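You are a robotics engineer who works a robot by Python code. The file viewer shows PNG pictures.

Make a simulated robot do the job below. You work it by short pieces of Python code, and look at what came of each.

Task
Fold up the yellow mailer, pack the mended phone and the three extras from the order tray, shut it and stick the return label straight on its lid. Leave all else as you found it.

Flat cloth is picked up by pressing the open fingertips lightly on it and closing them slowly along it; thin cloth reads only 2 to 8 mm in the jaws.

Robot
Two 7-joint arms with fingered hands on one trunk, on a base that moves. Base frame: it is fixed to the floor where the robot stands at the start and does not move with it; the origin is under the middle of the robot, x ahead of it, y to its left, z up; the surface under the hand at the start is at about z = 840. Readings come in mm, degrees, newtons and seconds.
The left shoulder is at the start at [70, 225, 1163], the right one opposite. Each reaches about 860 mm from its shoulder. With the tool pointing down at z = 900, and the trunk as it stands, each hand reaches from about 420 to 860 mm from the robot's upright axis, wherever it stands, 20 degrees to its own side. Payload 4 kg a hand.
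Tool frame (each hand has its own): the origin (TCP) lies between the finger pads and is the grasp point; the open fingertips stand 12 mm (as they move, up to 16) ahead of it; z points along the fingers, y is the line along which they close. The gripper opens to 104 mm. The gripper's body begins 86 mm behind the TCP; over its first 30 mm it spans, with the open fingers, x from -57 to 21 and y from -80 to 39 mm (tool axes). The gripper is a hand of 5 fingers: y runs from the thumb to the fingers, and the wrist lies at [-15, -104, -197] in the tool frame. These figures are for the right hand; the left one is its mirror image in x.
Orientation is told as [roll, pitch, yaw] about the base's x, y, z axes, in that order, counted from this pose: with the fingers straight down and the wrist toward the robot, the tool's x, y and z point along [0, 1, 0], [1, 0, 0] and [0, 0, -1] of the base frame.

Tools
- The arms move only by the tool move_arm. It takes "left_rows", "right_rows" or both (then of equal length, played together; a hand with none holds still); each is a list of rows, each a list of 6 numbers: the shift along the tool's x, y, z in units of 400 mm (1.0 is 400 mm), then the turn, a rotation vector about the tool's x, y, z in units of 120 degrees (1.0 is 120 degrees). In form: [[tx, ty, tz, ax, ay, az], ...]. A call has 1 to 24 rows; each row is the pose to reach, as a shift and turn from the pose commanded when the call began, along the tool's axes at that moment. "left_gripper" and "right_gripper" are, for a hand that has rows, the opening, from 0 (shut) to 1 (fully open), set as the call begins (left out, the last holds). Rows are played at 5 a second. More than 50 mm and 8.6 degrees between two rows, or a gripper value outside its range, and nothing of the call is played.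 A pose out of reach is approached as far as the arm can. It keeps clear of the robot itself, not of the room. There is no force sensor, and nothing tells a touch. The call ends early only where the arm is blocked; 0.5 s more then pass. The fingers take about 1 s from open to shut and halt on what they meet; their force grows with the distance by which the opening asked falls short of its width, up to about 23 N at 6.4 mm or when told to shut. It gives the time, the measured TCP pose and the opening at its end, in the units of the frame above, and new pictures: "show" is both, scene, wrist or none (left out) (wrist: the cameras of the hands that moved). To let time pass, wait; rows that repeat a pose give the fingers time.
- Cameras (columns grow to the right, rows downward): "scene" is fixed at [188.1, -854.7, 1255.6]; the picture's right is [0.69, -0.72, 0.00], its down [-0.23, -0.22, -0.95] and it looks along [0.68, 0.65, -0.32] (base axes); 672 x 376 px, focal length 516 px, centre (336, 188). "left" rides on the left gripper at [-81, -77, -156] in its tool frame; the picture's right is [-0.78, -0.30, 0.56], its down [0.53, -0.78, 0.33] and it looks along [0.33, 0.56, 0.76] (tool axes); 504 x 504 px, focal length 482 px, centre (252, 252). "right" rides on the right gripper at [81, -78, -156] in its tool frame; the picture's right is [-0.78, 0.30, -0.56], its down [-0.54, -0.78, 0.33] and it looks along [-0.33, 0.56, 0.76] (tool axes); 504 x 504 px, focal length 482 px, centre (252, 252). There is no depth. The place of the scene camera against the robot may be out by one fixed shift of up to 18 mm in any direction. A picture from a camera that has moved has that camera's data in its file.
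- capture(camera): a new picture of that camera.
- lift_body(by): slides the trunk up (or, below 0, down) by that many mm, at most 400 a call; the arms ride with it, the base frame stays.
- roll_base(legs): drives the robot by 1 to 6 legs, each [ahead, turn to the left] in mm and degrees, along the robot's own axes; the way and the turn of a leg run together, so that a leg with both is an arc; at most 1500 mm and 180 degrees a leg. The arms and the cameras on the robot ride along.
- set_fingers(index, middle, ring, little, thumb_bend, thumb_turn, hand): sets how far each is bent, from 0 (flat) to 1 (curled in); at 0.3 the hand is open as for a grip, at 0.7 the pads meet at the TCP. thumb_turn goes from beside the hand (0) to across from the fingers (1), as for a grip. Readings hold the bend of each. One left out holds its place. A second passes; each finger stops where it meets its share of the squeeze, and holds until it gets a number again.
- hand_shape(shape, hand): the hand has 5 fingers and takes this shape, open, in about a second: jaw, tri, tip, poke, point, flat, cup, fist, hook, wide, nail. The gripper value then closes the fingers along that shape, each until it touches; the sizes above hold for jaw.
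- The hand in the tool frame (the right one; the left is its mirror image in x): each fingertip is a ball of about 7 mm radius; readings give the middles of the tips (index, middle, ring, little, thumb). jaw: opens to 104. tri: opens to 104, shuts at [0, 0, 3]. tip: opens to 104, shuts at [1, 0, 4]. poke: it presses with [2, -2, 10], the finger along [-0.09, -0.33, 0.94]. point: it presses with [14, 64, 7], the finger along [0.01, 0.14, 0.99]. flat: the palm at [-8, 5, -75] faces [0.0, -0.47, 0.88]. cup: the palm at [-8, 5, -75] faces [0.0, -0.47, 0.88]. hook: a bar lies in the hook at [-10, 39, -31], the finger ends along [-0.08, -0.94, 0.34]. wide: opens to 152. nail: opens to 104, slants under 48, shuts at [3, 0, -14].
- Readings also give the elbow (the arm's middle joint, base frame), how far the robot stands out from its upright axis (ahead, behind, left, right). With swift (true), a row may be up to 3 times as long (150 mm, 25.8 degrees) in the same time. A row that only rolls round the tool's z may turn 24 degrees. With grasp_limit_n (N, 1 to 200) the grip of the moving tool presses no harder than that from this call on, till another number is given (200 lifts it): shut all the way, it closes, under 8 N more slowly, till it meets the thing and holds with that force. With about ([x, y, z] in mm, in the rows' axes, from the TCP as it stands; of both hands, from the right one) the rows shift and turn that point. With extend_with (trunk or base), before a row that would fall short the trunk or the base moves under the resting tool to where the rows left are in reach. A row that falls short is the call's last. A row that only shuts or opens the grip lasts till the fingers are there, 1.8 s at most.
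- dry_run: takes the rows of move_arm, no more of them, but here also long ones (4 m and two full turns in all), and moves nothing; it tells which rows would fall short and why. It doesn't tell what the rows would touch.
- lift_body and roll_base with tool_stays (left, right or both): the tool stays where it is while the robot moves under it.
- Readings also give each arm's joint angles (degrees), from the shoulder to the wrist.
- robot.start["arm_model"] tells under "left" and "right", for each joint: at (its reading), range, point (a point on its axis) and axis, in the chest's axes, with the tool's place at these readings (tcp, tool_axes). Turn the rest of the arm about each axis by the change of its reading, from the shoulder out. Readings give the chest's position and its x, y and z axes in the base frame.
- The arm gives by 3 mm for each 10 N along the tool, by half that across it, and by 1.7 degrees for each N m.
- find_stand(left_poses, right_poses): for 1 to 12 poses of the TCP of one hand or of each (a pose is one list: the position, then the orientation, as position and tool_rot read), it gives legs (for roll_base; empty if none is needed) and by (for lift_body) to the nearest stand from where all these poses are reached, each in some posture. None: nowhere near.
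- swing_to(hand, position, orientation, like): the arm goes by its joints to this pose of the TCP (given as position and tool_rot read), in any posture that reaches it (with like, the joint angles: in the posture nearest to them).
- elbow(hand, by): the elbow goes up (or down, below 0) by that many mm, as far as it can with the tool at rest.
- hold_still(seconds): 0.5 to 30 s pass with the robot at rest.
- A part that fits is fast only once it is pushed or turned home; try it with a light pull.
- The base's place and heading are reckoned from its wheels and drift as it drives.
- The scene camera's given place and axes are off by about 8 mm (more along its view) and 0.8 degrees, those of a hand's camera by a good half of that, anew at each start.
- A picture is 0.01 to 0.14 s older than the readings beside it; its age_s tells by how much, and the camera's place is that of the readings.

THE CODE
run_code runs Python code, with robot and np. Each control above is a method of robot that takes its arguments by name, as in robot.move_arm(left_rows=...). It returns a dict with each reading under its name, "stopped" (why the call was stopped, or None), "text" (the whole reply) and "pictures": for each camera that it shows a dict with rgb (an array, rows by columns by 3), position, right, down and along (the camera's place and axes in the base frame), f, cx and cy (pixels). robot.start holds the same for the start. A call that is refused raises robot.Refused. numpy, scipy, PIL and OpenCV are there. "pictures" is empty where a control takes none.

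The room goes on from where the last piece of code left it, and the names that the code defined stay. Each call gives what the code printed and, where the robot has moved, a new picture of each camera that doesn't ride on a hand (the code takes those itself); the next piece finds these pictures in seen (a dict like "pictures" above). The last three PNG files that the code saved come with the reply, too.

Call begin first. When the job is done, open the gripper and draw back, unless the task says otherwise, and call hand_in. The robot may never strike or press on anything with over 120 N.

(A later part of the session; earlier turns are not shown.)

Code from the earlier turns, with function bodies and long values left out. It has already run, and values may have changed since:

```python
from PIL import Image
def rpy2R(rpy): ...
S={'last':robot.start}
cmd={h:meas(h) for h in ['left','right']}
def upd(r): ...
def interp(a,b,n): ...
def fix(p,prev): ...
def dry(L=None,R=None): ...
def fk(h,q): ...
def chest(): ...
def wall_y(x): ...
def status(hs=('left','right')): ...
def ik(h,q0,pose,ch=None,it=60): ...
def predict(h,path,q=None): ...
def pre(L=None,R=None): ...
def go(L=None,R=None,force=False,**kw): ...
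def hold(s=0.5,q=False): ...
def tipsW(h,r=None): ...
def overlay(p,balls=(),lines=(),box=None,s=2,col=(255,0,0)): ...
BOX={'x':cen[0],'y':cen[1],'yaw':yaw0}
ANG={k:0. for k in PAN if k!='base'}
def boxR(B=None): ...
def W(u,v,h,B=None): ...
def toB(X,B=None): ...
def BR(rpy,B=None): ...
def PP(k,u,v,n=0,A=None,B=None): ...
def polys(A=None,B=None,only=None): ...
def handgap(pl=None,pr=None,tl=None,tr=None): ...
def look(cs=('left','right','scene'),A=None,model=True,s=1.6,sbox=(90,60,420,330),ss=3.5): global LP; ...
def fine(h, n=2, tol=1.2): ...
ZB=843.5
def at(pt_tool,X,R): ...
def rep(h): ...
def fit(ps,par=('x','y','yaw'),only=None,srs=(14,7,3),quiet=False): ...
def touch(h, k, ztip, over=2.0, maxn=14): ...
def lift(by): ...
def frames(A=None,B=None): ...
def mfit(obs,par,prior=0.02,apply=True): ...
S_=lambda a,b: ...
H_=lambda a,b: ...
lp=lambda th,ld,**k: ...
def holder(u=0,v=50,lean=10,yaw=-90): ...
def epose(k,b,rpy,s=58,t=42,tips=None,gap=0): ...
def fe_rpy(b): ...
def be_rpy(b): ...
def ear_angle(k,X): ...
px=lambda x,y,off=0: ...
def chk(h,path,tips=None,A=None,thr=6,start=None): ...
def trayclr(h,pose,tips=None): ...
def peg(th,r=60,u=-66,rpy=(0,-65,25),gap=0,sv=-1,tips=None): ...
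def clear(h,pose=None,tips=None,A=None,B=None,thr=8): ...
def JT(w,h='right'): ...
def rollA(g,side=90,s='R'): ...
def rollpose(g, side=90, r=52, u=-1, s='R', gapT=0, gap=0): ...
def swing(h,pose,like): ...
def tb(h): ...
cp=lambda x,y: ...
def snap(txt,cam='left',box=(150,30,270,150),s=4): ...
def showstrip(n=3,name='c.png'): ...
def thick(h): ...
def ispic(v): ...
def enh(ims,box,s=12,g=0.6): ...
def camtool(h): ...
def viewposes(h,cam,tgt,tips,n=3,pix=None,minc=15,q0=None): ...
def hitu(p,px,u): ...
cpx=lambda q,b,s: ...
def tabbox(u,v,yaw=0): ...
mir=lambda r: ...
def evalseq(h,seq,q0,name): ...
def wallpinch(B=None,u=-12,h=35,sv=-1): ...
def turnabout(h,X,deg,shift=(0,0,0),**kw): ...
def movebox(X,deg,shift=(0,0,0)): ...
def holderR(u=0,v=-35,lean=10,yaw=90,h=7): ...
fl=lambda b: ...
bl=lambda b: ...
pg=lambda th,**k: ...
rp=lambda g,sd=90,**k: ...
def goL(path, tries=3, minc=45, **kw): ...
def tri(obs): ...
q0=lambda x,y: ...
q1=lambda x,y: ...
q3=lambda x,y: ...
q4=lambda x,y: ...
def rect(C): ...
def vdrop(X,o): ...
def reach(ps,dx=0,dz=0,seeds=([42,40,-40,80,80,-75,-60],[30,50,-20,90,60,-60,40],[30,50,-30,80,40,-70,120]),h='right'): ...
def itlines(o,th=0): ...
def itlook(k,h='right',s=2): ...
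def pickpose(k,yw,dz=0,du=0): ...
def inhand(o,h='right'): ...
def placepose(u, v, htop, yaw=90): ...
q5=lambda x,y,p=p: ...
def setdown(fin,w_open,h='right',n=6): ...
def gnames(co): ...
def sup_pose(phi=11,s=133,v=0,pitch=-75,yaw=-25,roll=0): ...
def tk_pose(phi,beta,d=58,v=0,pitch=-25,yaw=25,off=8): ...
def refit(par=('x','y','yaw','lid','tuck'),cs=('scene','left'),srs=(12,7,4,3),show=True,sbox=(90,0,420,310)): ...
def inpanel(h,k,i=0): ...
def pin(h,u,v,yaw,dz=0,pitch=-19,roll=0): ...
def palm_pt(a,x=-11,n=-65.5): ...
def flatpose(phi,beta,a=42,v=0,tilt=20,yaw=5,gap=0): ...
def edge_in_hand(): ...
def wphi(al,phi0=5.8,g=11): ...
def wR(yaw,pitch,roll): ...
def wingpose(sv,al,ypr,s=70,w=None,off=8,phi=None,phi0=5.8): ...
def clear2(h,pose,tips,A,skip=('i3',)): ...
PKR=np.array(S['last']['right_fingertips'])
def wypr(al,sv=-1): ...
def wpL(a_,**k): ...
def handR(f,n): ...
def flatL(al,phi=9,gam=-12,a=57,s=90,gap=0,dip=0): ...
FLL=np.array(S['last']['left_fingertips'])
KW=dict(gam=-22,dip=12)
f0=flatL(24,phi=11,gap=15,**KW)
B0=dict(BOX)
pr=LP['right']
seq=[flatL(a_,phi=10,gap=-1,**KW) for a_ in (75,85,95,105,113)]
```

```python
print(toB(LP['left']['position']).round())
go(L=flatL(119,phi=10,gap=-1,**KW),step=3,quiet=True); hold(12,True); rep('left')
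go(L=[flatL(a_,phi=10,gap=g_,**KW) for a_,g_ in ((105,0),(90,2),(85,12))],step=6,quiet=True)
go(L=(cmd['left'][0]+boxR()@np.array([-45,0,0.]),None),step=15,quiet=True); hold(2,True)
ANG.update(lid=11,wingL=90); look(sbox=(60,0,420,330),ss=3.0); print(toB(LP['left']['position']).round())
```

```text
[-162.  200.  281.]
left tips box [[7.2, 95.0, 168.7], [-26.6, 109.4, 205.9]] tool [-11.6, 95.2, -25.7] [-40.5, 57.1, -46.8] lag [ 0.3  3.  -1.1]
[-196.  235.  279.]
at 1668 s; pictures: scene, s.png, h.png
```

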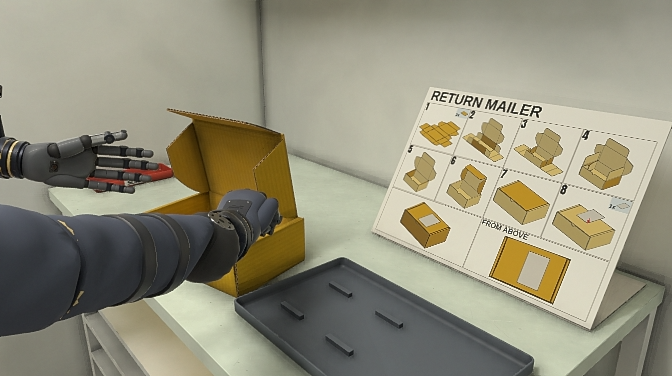

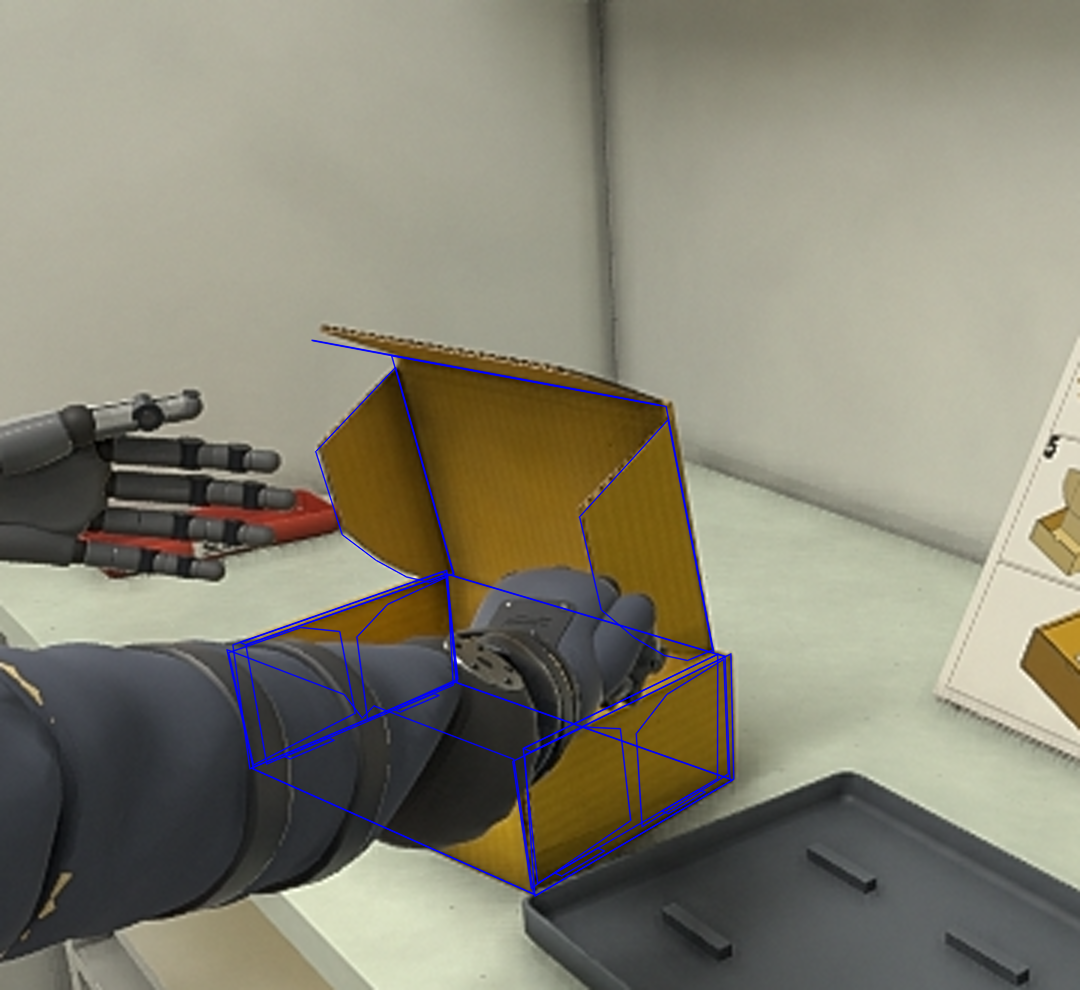

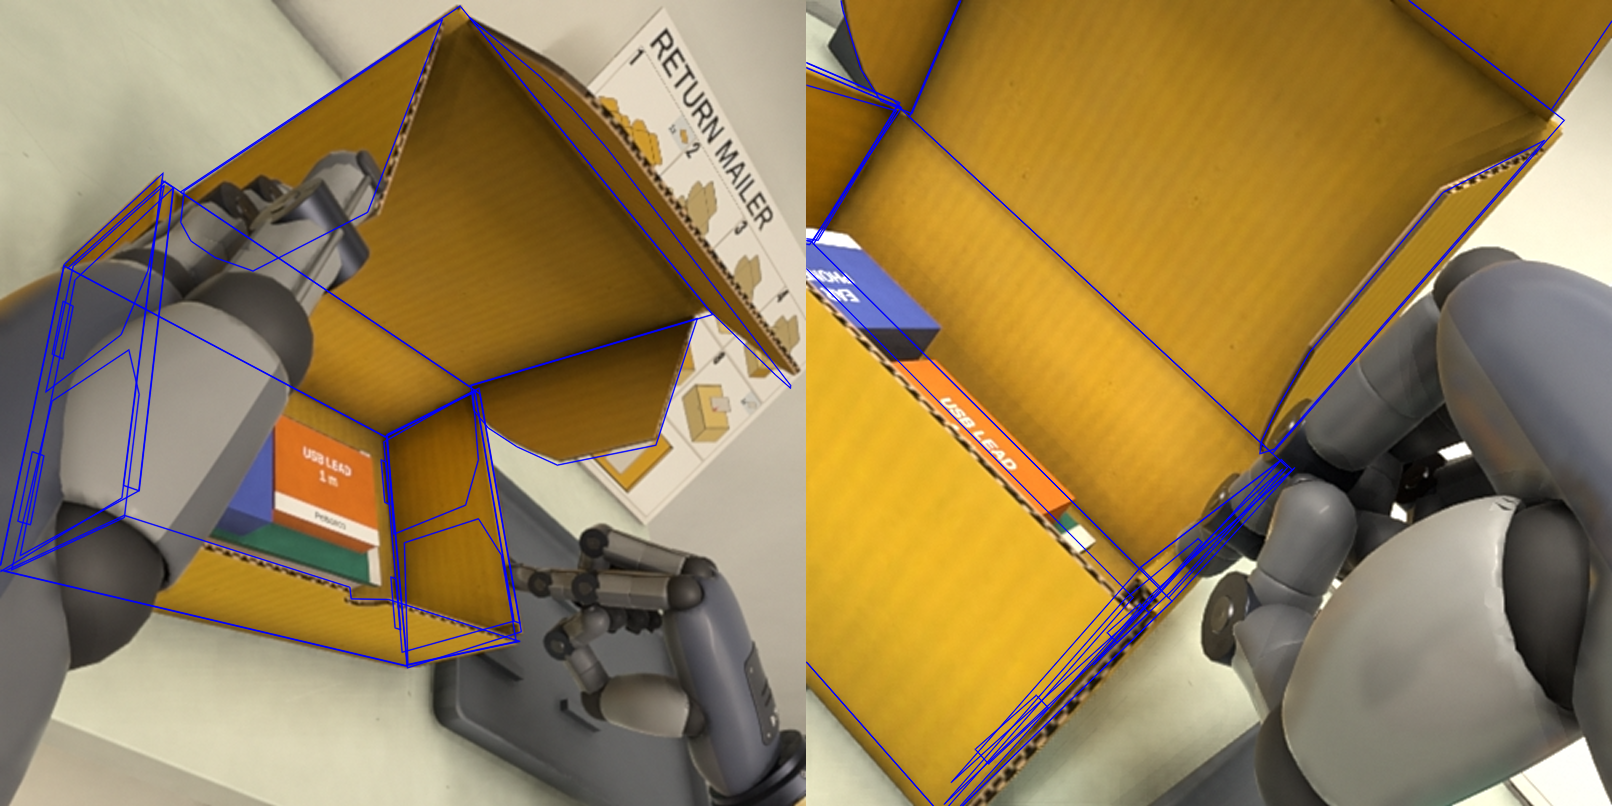

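```python
ANG.update(lid=10,wingL=91.5,wingR=95,tuck=55.5)
def lidpush(phi,beta=55.5,d=16,v=-15,off=7.5,pitch=-25,yaw=25):
    return at(PKR[0],PP('tuck',303.5+d,v,-off,{'lid':phi,'tuck':beta}),BR([0,pitch,yaw]))
l0=lidpush(10,off=25,pitch=-15)
pth=[(cmd['right'][0]+[0,0,25],None),pin('right',-100,-125,30,dz=60,pitch=-38),pin('right',-100,-90,28,dz=195,pitch=-25),(l0[0]+[0,0,18],l0[1]),l0]
print(chk('right',pth[1:],PKR,thr=20,start=fix(pth[0],cmd['right']))); pre(R=pth+[lidpush(p_,pitch=-15-p_*0.25) for p_ in (10,30,45,60)])
for p_ in (10,25,45,60): print(p_,clear2('right',lidpush(p_,pitch=-15-(p_-10)*0.25),PKR,{'lid':p_}),clear('left',None,None,{'lid':p_},thr=25),handgap(None,lidpush(p_,pitch=-15-(p_-10)*0.25)))
# backstop candidates for the flat left hand
q0_=np.array(S['last']['left_joint angles'])
def backstop(gam,dip,v=45,h=45,gap=0):
    g=np.radians(gam); R=handR([np.cos(g),np.sin(g),-np.tan(np.radians(dip))],[np.sin(g),-np.cos(g),0])
    return at(FLL[1],W(76.5+1+7+gap,v,h),R)
for gam in (-85,-92):
  for dip in (15,30,45):
    ps=backstop(gam,dip); o=predict('left',interp(cmd['left'],ps,14)); q,e,el,wr=o[-1]
    print(gam,dip,q.round(),round(e,1),el.round(),wr.round(),clear('left',ps,FLL,{'lid':55},thr=12))
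```

```text
{'sideR': ('i3', 17.9), 'spR': ('i3', 17.9), 'inR': ('i3', 18.6), 'hand': (171, 'i3', 'i3'), 'tuck': ('i3', 15.4)}
pred right J [ 103.   67. -133.  125.  -19.  -25.  107.] maxerr 19.8 elbow [ 259. -523. 1262.] 
10 (11.6, 'tuck', np.str_('t2')) {'wingL': ('m3', 21.6)} (162, 'i3', 'i3')
25 (17.0, 'tuck', np.str_('i2')) {'wingL': ('m3', 17.9)} (146, 'i3', 'i3')
45 (15.0, 'tuck', np.str_('i2')) {'lid': ('i3', 19.0), 'wingL': ('m3', 16.9)} (135, 'i3', 'i2')
60 (12.7, 'tuck', np.str_('i2')) {'lid': ('m3', 19.5), 'wingL': ('m3', 19.9)} (135, 'i3', 'i2')
-85 15 [  66.   -3. -144.    5.   37.   88.  158.] 17.5 [ 413.  194. 1095.] [693. 171. 963.] {'base': ('l3', 3.8), 'back': ('l3', -4.7), 'lid': ('i3', 1.9), 'beL': ('m1', 9.9), 'sideL': ('m1', 7.3), 'table': ('l3', 6.4)}
-85 30 [ 68.  -4. -57.   7. 116. -86.  -5.] 0.1 [ 426.  183. 1128.] [ 715.  145. 1020.] {'back': ('l3', -5.1), 'lid': ('i3', 2.2), 'beL': ('l3', 7.3), 'sideL': ('r1', 7.5), 'inL': ('l3', 9.0)}
-85 45 [ 70.  -4. -56.  16. 101. -86.  13.] 0.0 [ 431.  182. 1143.] [ 724.  104. 1076.] {'back': ('l3', -5.1), 'lid': ('i3', 3.6), 'beL': ('l3', 5.6), 'sideL': ('l3', 6.7), 'inL': ('l3', 5.4)}
-92 15 [  68.   -3. -145.    6.   34.   94.  157.] 44.9 [ 416.  195. 1102.] [699. 173. 975.] {'base': ('l3', 6.2), 'back': ('i3', 0.1), 'lid': ('i3', 2.3), 'table': ('l3', 6.4)}
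-92 30 [ 67.  -2. -59.  12. 117. -91.  -5.] 27.5 [ 426.  196. 1125.] [ 717.  147. 1029.] {'back': ('i3', -0.1), 'lid': ('i3', 2.0), 'beL': ('l3', 11.8)}
-92 45 [ 74.  -9. -58.   3. 103. -92.   3.] 21.7 [ 432.  153. 1166.] [ 727.  106. 1081.] {'back': ('i3', -0.4), 'lid': ('i3', 2.8), 'beL': ('l3', 8.9), 'sideL': ('l3', 10.6), 'inL': ('l3', 9.8)}
at 1668 s; pictures: none, as the robot has not moved
```

```python
go(R=pth[:2],quiet=True)
c_=cmd['right']; upd(robot.elbow(hand='right',by=-130)); cmd['right']=c_; status(['right'])
def lp_(p_,**k): return lidpush(p_,pitch=-15-(p_-10)*0.25,**k)
pre(R=pth[2:]+[lp_(p_) for p_ in (10,30,45,60)]); r=dry(R=pth[2:]+[lp_(p_) for p_ in (10,30,45,60)])
```

```text
right pos [ 551.1 -295.4  990.9] rpy [ -0.4 -37.9  37.9] w 0.1 err [-0.7 -0.8 -0.5] 0.4° J [-13  59   5 114 -75  28 131]
  elbows [140. 285. 916.] [  95. -512. 1074.] wallclr 158 chest [  50.   -0. 1241.] t 1671.4
pred right J [   6.   18.    3.  126. -134.   70.  162.] maxerr 0.1 elbow [ 172. -330.  932.] 
every row is in reach
right fingertips at the last pose, as now bent (base frame): [[562.0, -179.0, 991.0], [546.0, -202.0, 1034.0], [549.0, -219.0, 1039.0], [552.0, -232.0, 1044.0], [541.0, -188.0, 1029.0]]
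at 1671 s; pictures: scene
```

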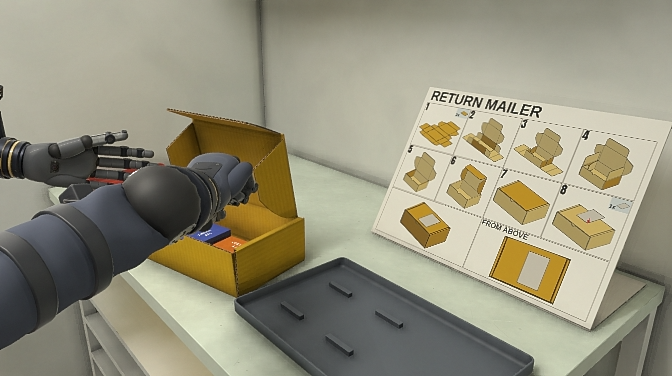

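```python
def simswing(h,q1,tips=None):
    q0_=np.array(S['last'][h+'_joint angles'],float); c,Rc=chest(); w={}; Ps=[]
    for t in np.linspace(0,1,21):
        p,R,pts,axs=fk(h,q0_*(1-t)+np.array(q1)*t); ps=(c+Rc@p,Rc@R); Ps.append(ps[0])
        for k,v in clear(h,ps,tips,thr=90).items():
            if k not in w or v[1]<w[k]: w[k]=v[1]
        g=(handgap(None,ps) if h=='right' else handgap(ps,None))[0]; w['hand']=min(w.get('hand',999),g)
        if h=='left': el=c+Rc@pts[3]; w['wall']=min(w.get('wall',999),round(wall_y(el[0])-el[1]-75))
    Ps=np.array(Ps); print('swing',w,'range',Ps.min(0).round(),Ps.max(0).round())
fa=(np.array([520,-390,1110.]),rpy2R([0,-45,35]))
go(R=fa)
fb=(np.array([530,-360,1140.]),rpy2R([0,-25,33]))
q1,e,el,wr=ik('right',[40,42,-35,120,45,-65,25],fb); print(q1.round(),e,el.round()); simswing('right',q1)
```

```text
right pos [ 520.1 -393.1 1110. ] rpy [ -0.6 -44.9  35.1] w 0.1 err [ 0.1 -3.1  0. ] 0.5° J [-25  56  40 113 -61  44 129]
  elbows [140. 285. 916.] [  57. -506. 1080.] wallclr 158 chest [  50.   -0. 1240.] t 1672.9
[ 36. 104. -38. 118. 130. -26. -35.] 0.0006572443755683477 [  90. -549. 1304.]
swing {'hand': 332} range [ 519. -395. 1109.] [ 621. -306. 1268.]
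at 1673 s; pictures: scene
```

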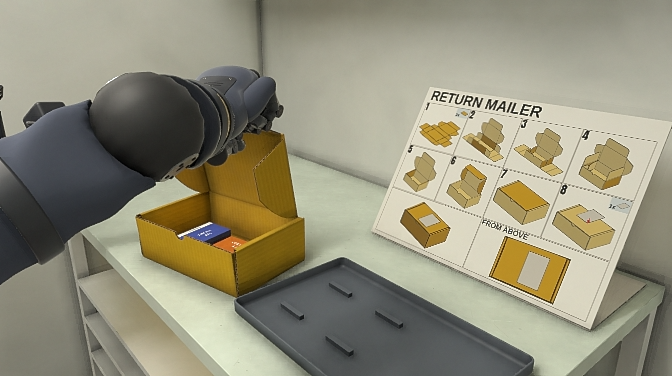

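```python
fb=(np.array([575,-235,1165.]),rpy2R([0,-20,30]))
q1,e,el,wr=ik('right',[50,35,-35,120,55,-70,20],fb); print(q1.round(),e,el.round()); simswing('right',q1)
swing('right',fb,q1)
pre(R=[(l0[0]+[0,0,18],l0[1]),l0]+[lp_(p_) for p_ in (10,30,45,60)]); print(chk('right',[(l0[0]+[0,0,18],l0[1]),l0],thr=20))
```

```text
[ 46.  58. -19. 122.  70. -73.  15.] 0.0027099591835004475 [ 260. -502. 1127.]
swing {'hand': 233, 'tuck': 75.3} range [ 519. -395. 1109.] [ 655. -235. 1298.]
stopped None
right pos [ 574.3 -235.  1164.5] rpy [  0.1 -20.   30.1] w 0.1 err [0. 0. 0.] 0.0° J [ 52  65 -29 122  73 -64  18]
  elbows [139. 284. 918.] [ 243. -521. 1164.] wallclr 158 chest [  50.   -0. 1243.] t 1676.4
pred right J [ 21.  61. -35. 126.  39. -36.  25.] maxerr 0.0 elbow [ 193. -510. 1092.] 
{'hand': (171, 'i3', 'i3'), 'tuck': ('i3', 16.9)}
at 1676 s; pictures: scene
```

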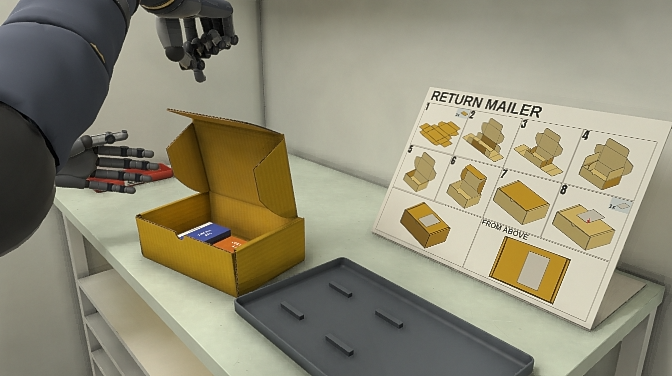

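```python
BOX.update(x=633.2,y=-154.2)
go(R=[(l0[0]+[0,0,18],l0[1]),lp_(10,d=20,off=16)],quiet=True); fine('right')
go(R=[lp_(p_,d=20-(p_-10)*0.15,off=6.5) for p_ in (10,15,20,25,30,36)],step=7); rep('right')
ANG.update(lid=33,tuck=59); refit(par=('x','y','yaw','lid'),cs=('scene','left'),srs=(8,5,3,3),sbox=(60,0,420,330))
```

```text
right pos [ 598.1 -175.7 1050. ] rpy [  0.3 -21.2  32.8] w 0.1 err [-4.3  1.5  1.6] 0.4° J [ 41  56 -39 120  54 -52  19]
  elbows [141. 283. 918.] [ 260. -494. 1103.] wallclr 160 chest [  48.   -0. 1242.] t 1682.7
right tips box [[-34.9, -12.8, 204.1], [-56.1, -18.1, 243.5]] tool [2.1, 3.0, 3.7] [6.4, -2.8, -40.7] lag [-4.3  1.5  1.6]
fit {'x': 633.3, 'y': -153.3, 'yaw': 8.2, 'lid': 32.9} n [346, 176] med 0.49
at 1683 s; pictures: scene, s.png, h.png
```

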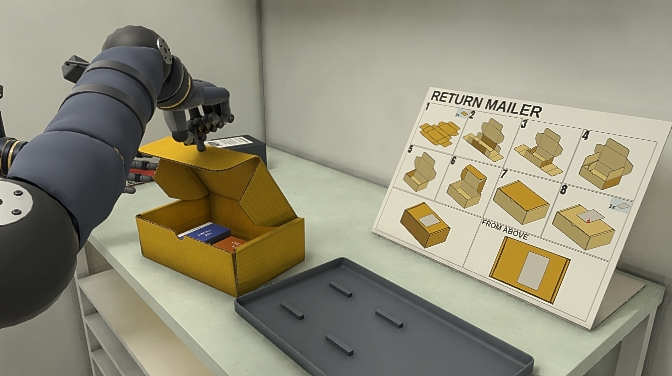

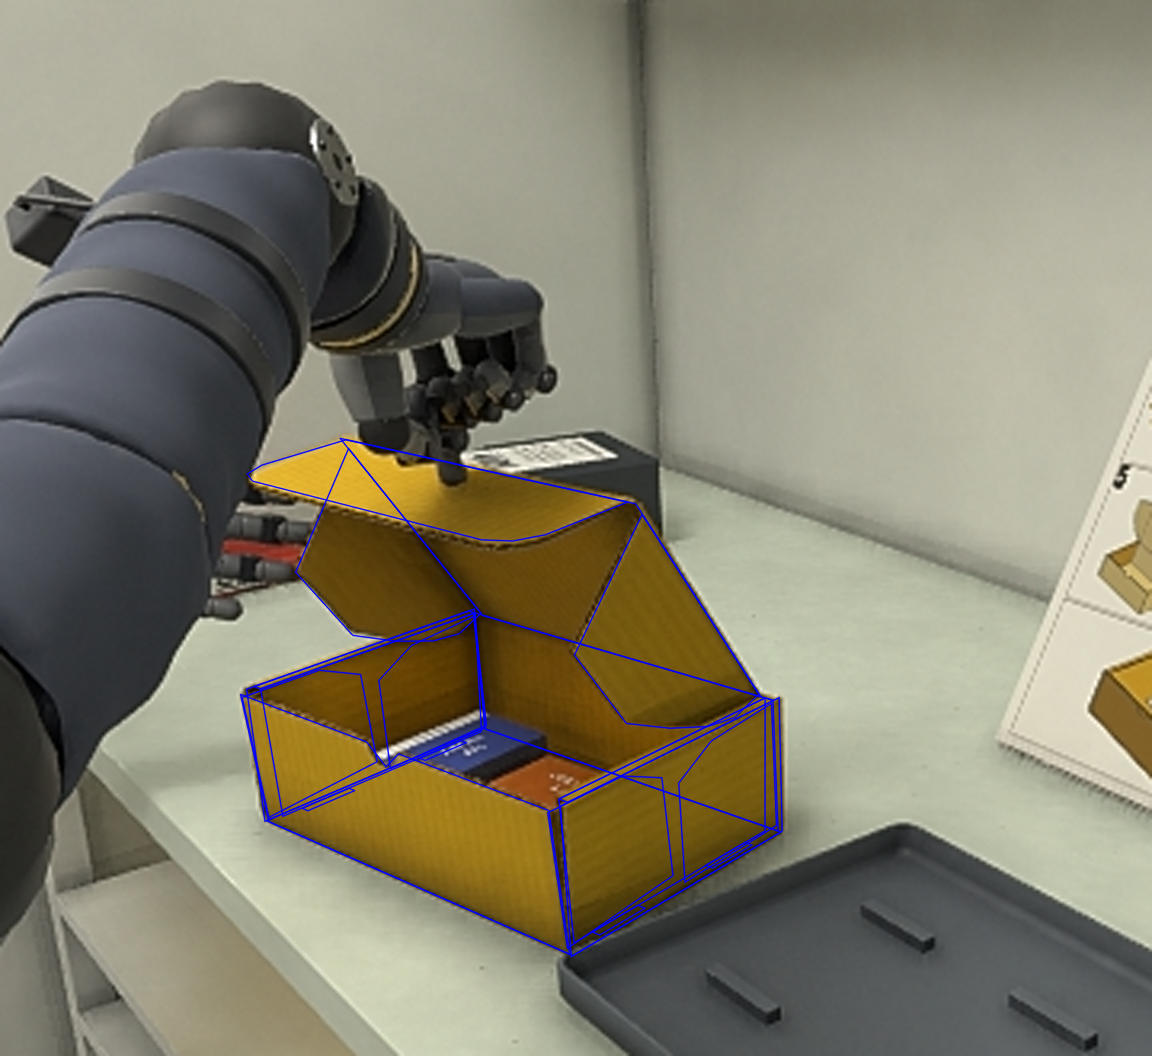

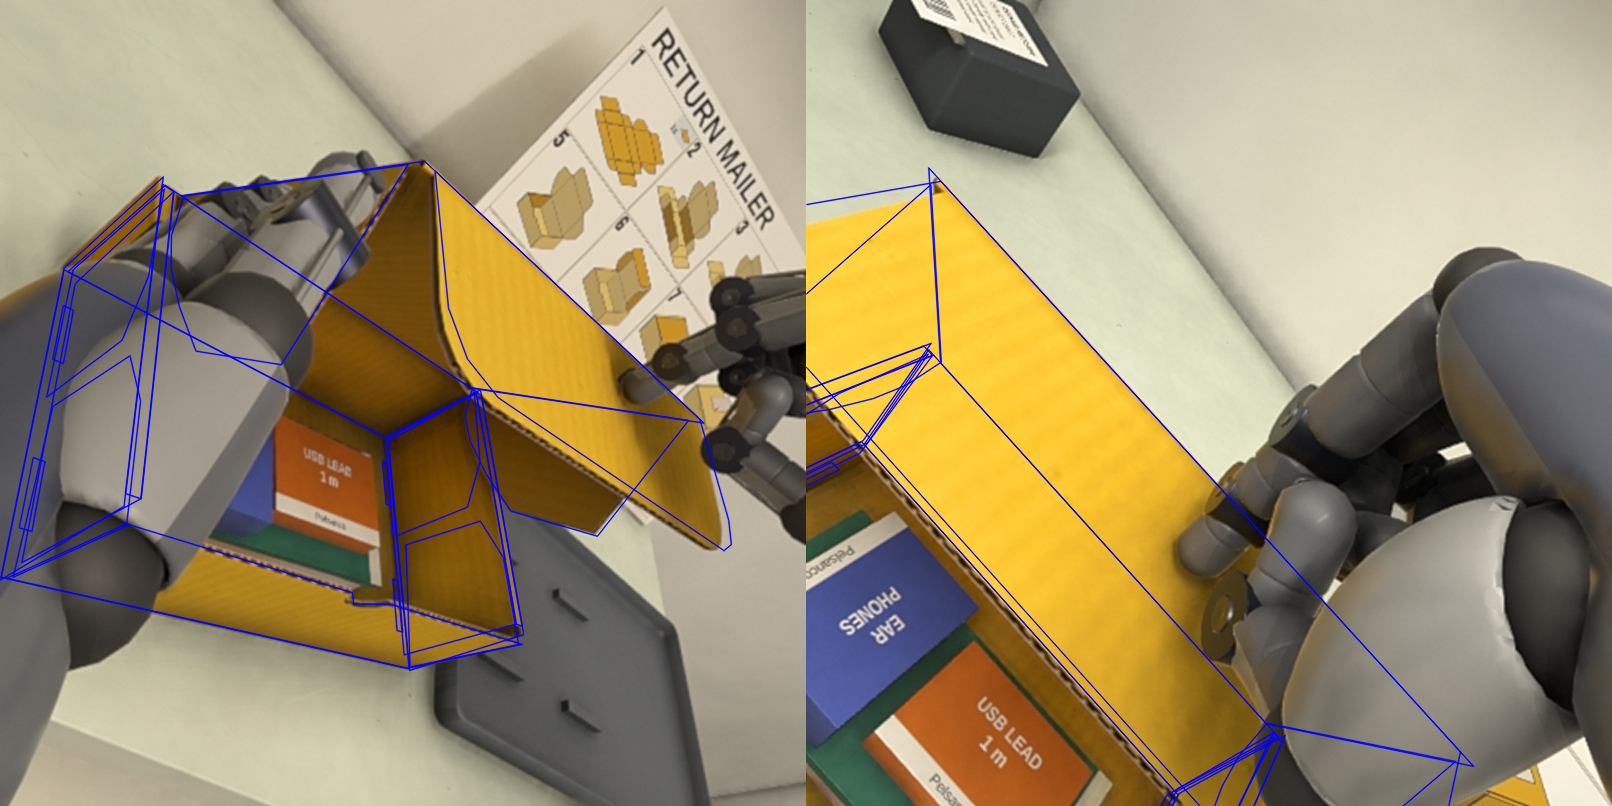

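```python
go(R=[lp_(p_,d=20-(p_-10)*0.15,off=6.5) for p_ in (41,46,51)],step=6); rep('right')
ANG.update(lid=48); refit(par=('x','y','yaw','lid'),cs=('scene','left'),srs=(8,5,3,3),show=False); look(model=False,sbox=(120,120,320,310),ss=5.5)
```

```text
right pos [ 573.8 -180.3 1018.9] rpy [  0.1 -25.1  33.2] w 0.1 err [-2.3  0.1  2.1] 0.2° J [ 30  60 -37 124  46 -42  23]
  elbows [141. 283. 918.] [ 216. -504. 1098.] wallclr 160 chest [  48.   -0. 1242.] t 1685.0
right tips box [[-62.7, -15.2, 172.1], [-83.4, -20.8, 211.1]] tool [2.7, -0.2, 3.6] [6.4, -2.8, -40.7] lag [-2.3  0.1  2.1]
fit {'x': 633.4, 'y': -154.4, 'yaw': 8.3, 'lid': 45.8} n [325, 122] med 0.50
at 1685 s; pictures: scene, s.png, h.png
```

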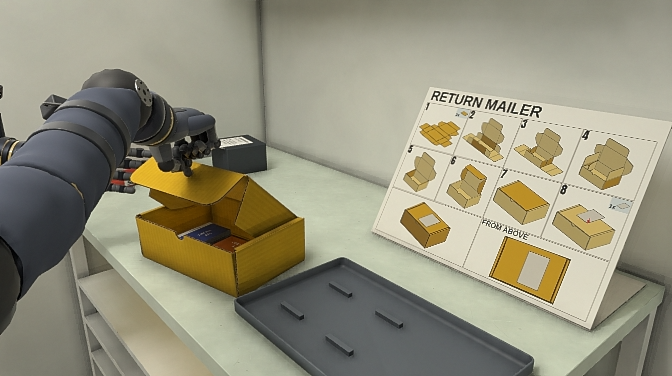

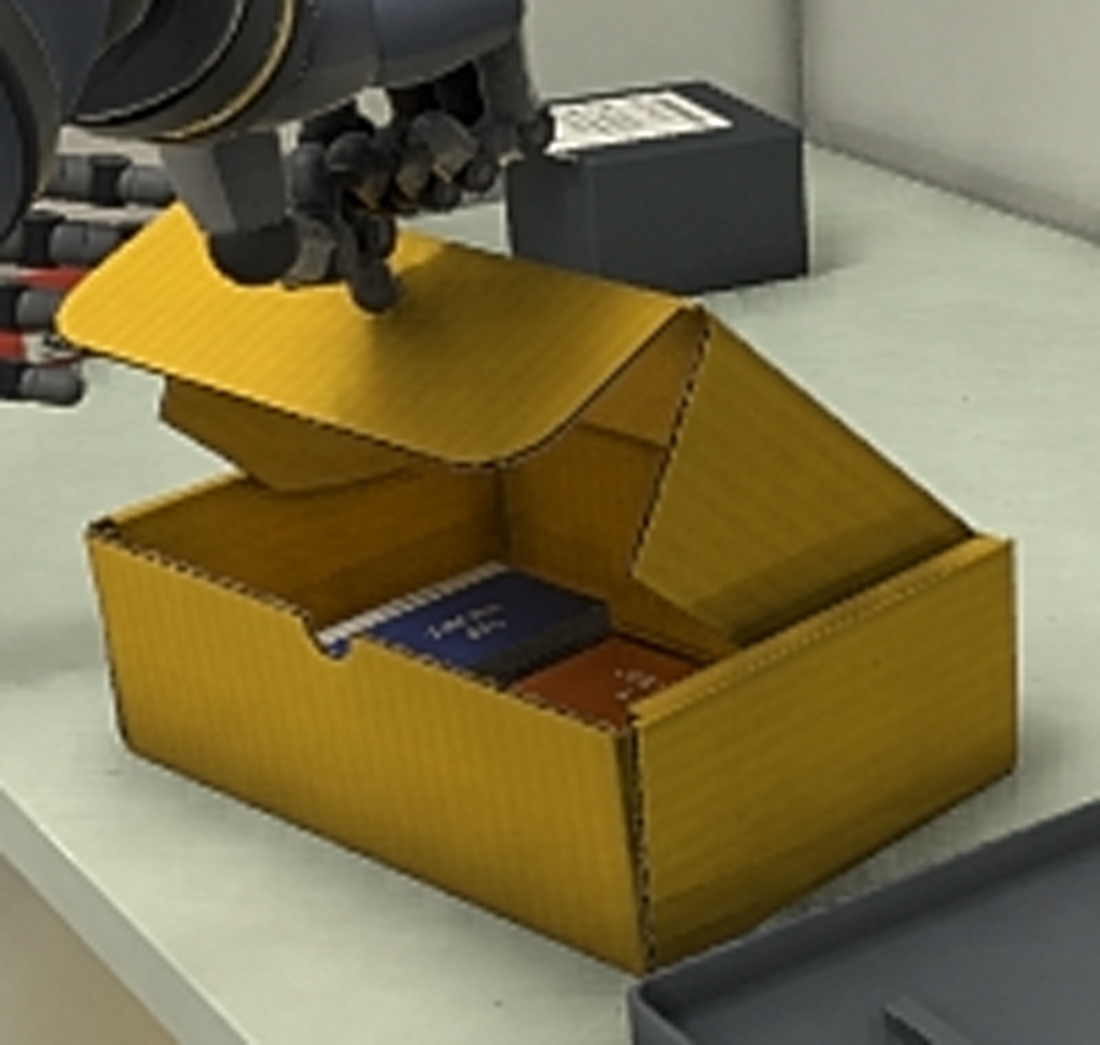

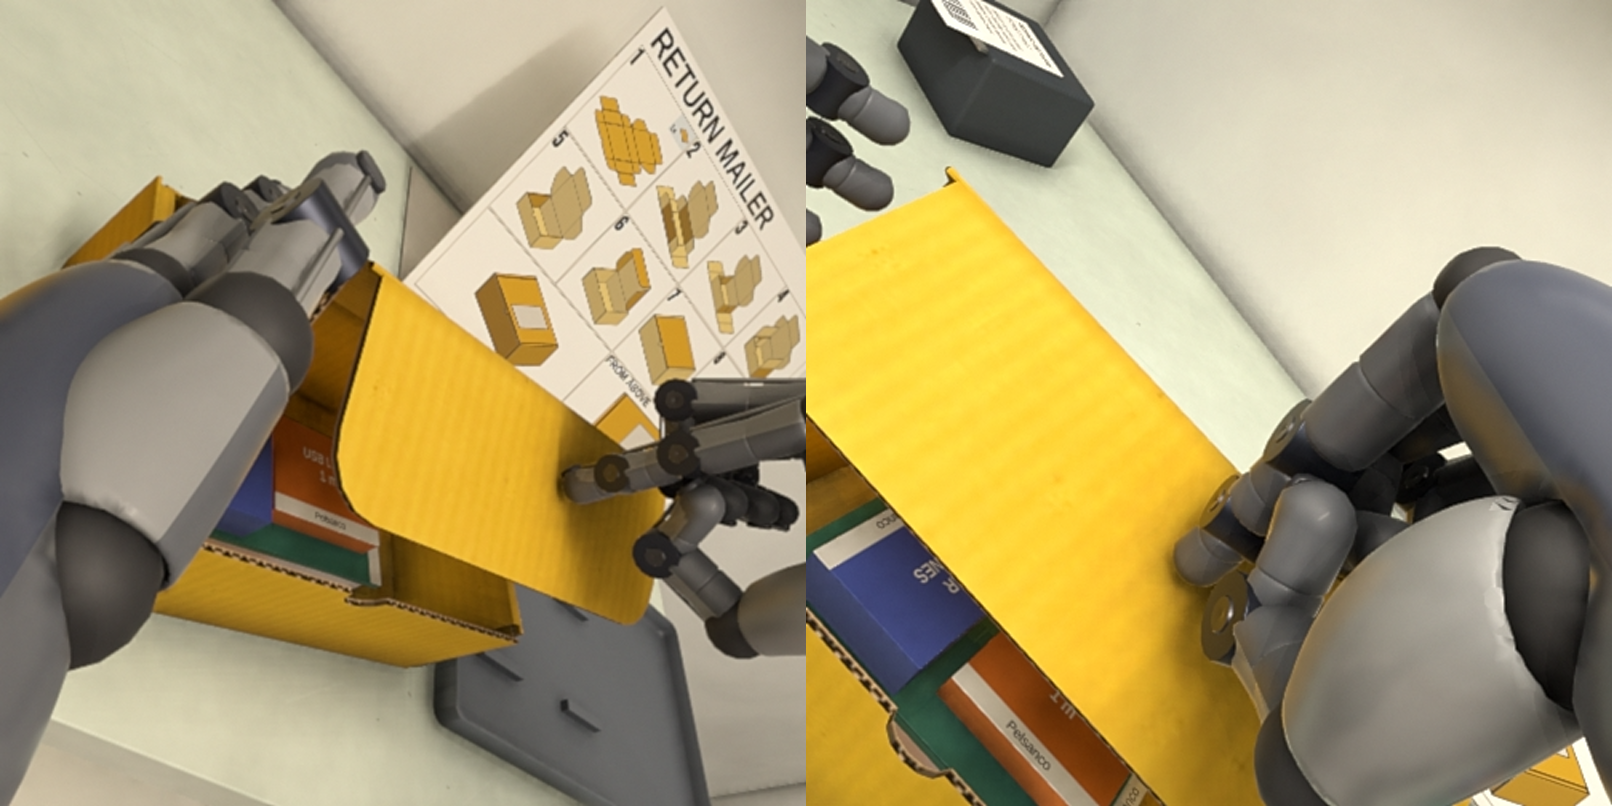

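```python
def lidpt(phi,s,n,v=-15,pitch=-25,yaw=25): return at(PKR[0],PP('lid',153+s,v,n,{'lid':phi}),BR([0,pitch,yaw]))
b_=np.radians(58)
pts=[(54,150.5+9*np.cos(b_)+6.5*np.sin(b_),9*np.sin(b_)-6.5*np.cos(b_)),(56,150.5+6.5*np.sin(b_),-6.5*np.cos(b_)),(58,153.5,-5.7),(60,149,-6.5),(64,142,-6.5),(70,138,-6.5),(77,136,-6.5)]
print([clear2('right',lidpt(*p_),PKR,{'lid':p_[0]}) for p_ in pts],clear('left',None,None,{'lid':77},thr=20))
go(R=[lidpt(*p_) for p_ in pts],step=5); rep('right')
ANG.update(lid=75,tuck=55); refit(par=('x','y','yaw','lid','tuck'),cs=('scene','left'),srs=(8,5,3,3),sbox=(60,0,420,330))
```

```text
[(12.4, 'tuck', np.str_('i2')), (15.6, 'lid', np.str_('i2')), (16.8, 'tuck', np.str_('i2')), (16.8, 'lid', np.str_('i2')), (16.9, 'lid', np.str_('i2')), (17.0, 'lid', np.str_('i2')), (16.9, 'lid', np.str_('i2'))] {}
right pos [ 576.1 -180.4  956.2] rpy [  0.3 -24.9  33.1] w 0.1 err [-2.5  0.8 -0.6] 0.3° J [ 23  58 -39 119  40 -35  21]
  elbows [141. 283. 918.] [ 203. -497. 1076.] wallclr 160 chest [  49.   -0. 1242.] t 1689.1
right tips box [[-62.8, -15.2, 110.1], [-80.9, -20.1, 148.5]] tool [3.1, -2.2, 1.9] [6.4, -2.8, -40.7] lag [-2.5  0.8 -0.6]
fit {'x': 646.3, 'y': -149.7, 'yaw': 7.8, 'lid': 78.5, 'tuck': 55.4} n [125, 16] med 0.87
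at 1689 s; pictures: scene, s.png, h.png
```

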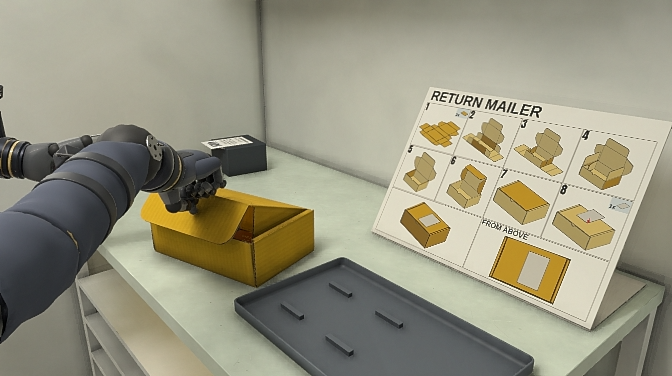

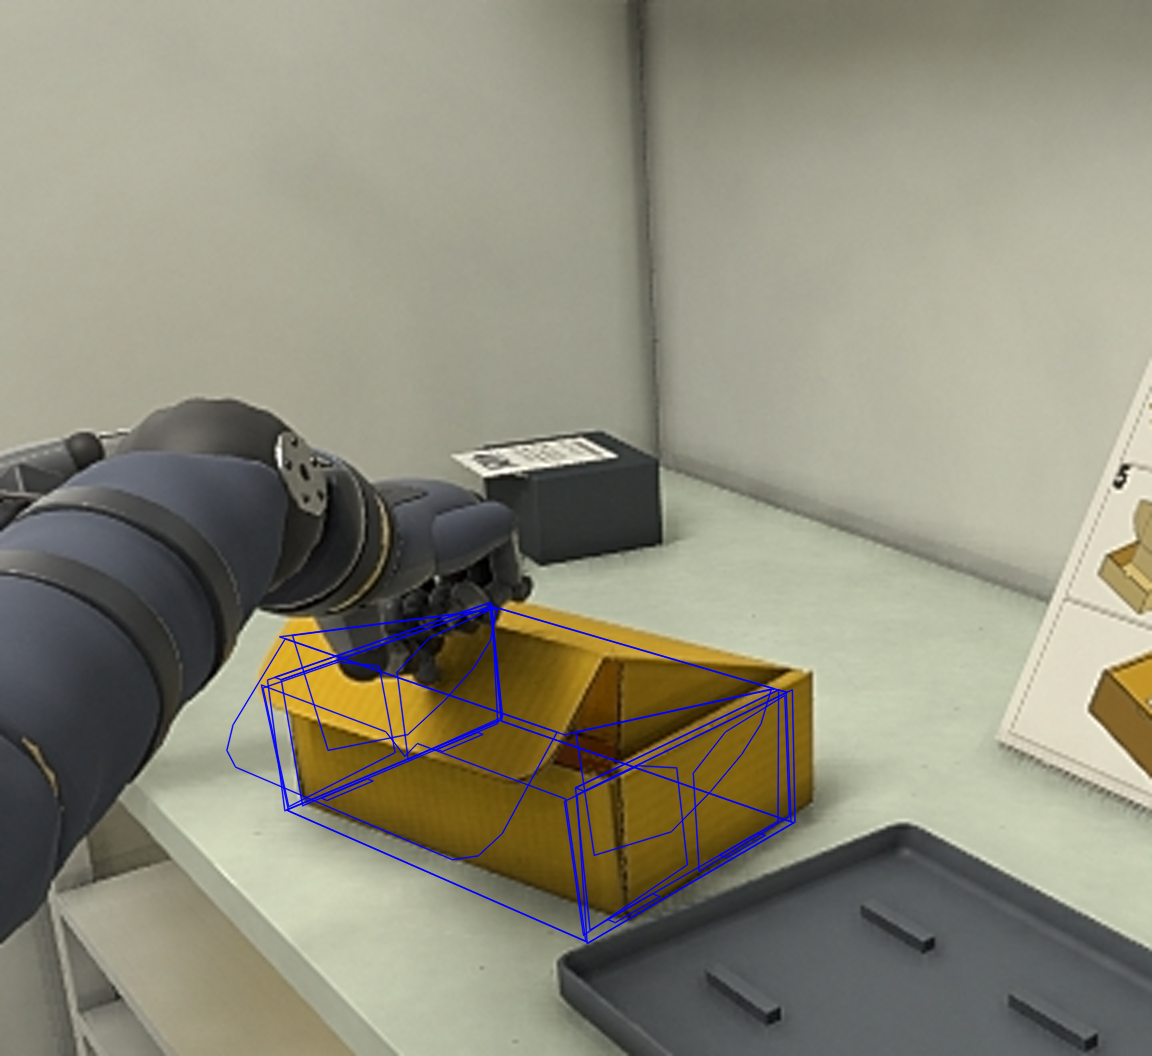

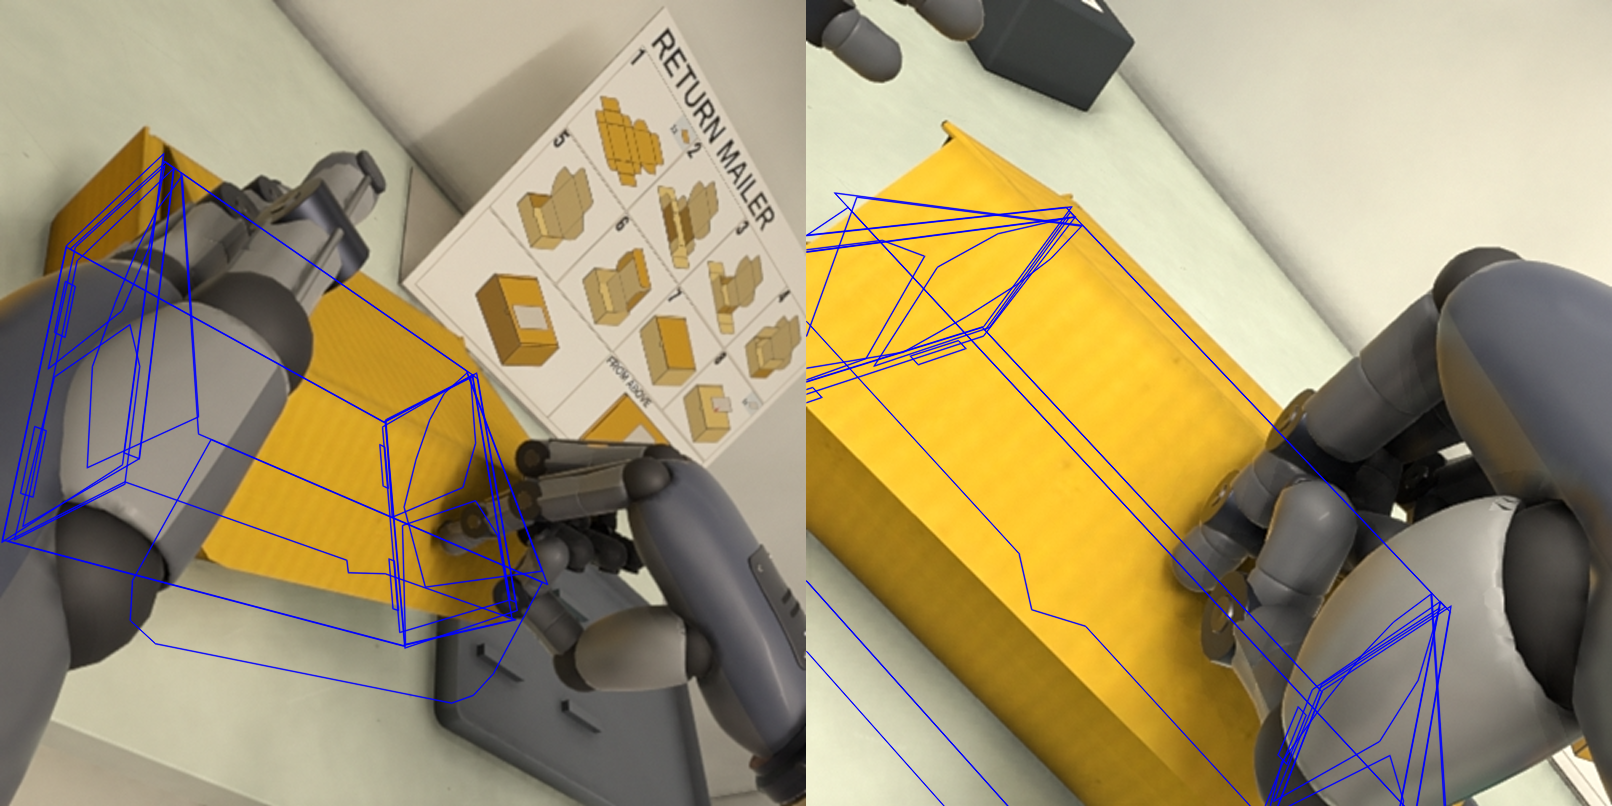

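```python
BOX.update(x=668,y=-150,yaw=12); ANG.update(lid=63,tuck=66)
ps_=LP['scene']
mfit([(ps_,'sideR',77.5,-117.5,np.array([60+811/3.2,806/3.2])),(ps_,'sideR',-77.5,-117.5,np.array([60+626/3.2,918/3.2])),(ps_,'sideR',77.5,-195,np.array([60+812/3.2,672/3.2])),(ps_,'front',-76.5,115.5,np.array([60+302/3.2,795/3.2])),(ps_,'lid',303.5,-107.5,np.array([60+618/3.2,657/3.2]))],('x','y','yaw','lid'))
refit(par=('x','y','yaw','lid','tuck'),cs=('scene','left'),srs=(8,5,3,3),sbox=(60,0,420,330)); print(inpanel('right','tuck'))
```

```text
{'x': 664.4, 'y': -144.6, 'yaw': 11.2, 'lid': 67.5} res [ 0.3 -1.9  0.3  0.8 -0.6 -0.4  1.9  2.4 -1.6 -0.3]
fit {'x': 664.4, 'y': -143.1, 'yaw': 11.7, 'lid': 62.1, 'tuck': 76.0} n [280, 85] med 0.49
[352.8 -16.2  -5.7]
at 1689 s; pictures: s.png, h.png
```

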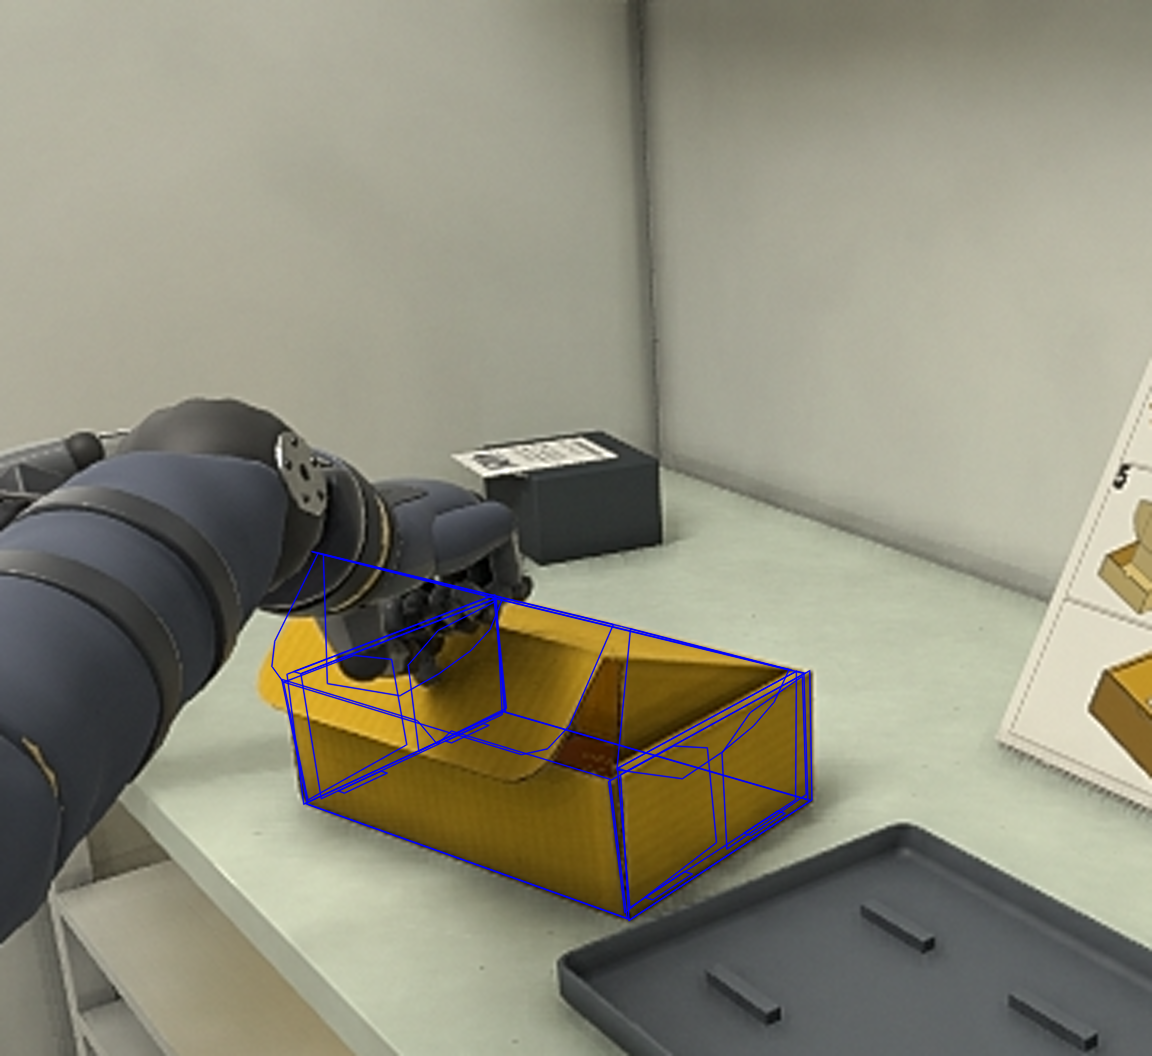

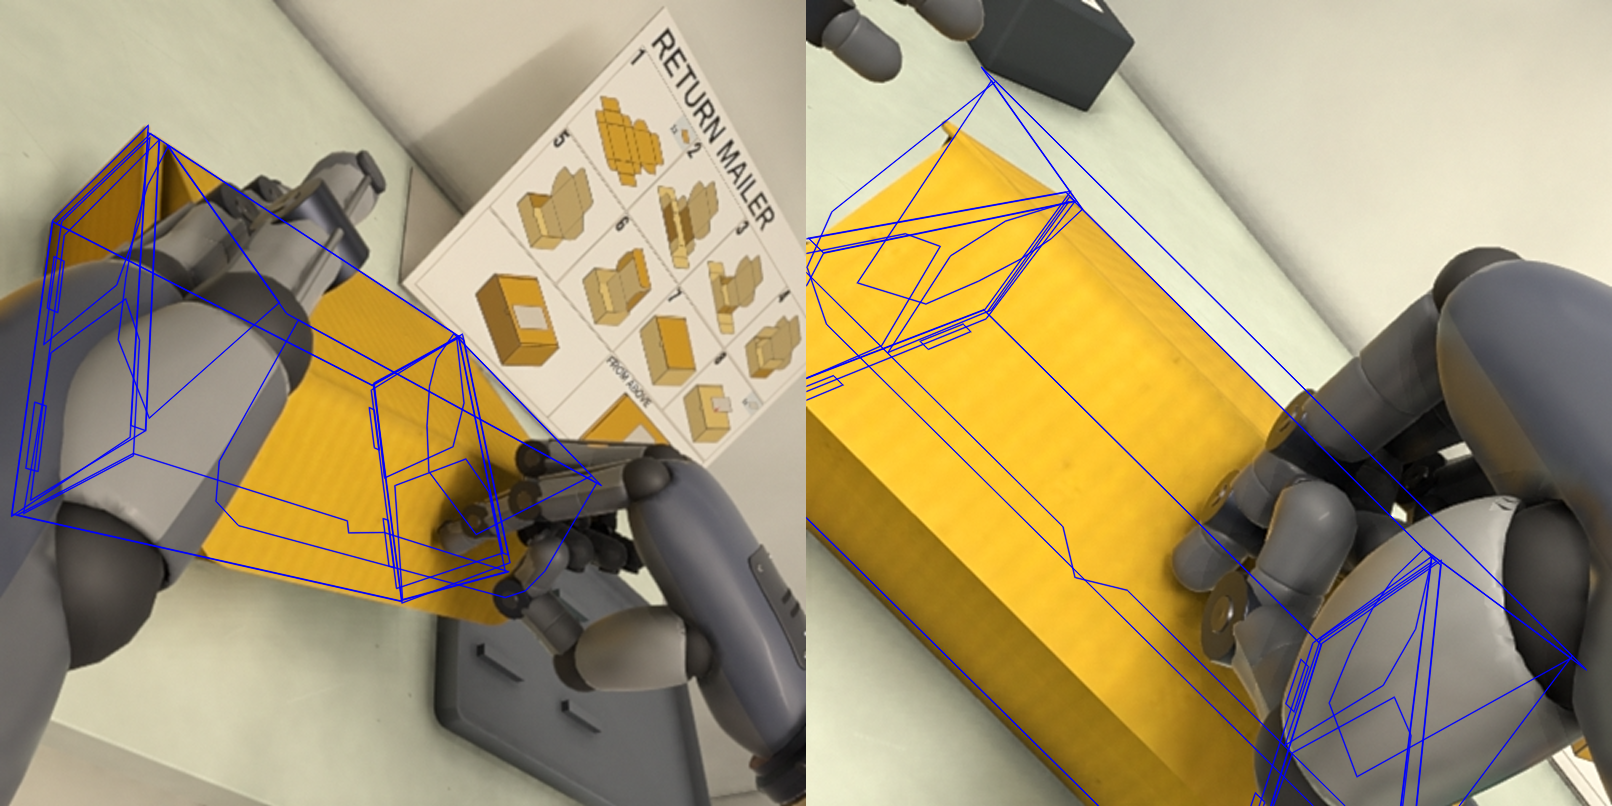

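```python
def sp_(x,y,s=3.2,x0=60,y0=0): return np.array([x0+(x+.5)/s-.5,y0+(y+.5)/s-.5])
mfit([(LP['scene'],'lid',303.5,-107.5,sp_(619,657)),(LP['scene'],'tuck',374,-83,sp_(508,780)),(LP['scene'],'tuck',374,83,sp_(272,706))],('lid','tuck'))
hold(10,True)
P_,R_=cmd['right']; ax=boxR()
go(R=[(P_+ax@np.array([6,0,25.]),R_),(P_+ax@np.array([14,0,60.]),R_),(P_+ax@np.array([20,0,100.]),R_)],step=8,quiet=True); hold(1,True)
ANG.update(lid=45,tuck=55); refit(par=('x','y','yaw','lid','tuck'),cs=('scene','left'),srs=(8,5,3,3),sbox=(60,0,420,330))
```

```text
{'lid': 67.5, 'tuck': 67.2} res [-1.4 -0.4  0.3  0.3 -0.3 -0.2]
fit {'x': 663.5, 'y': -143.2, 'yaw': 11.4, 'lid': 51.7, 'tuck': 58.0} n [320, 173] med 0.50
at 1703 s; pictures: scene, s.png, h.png
```

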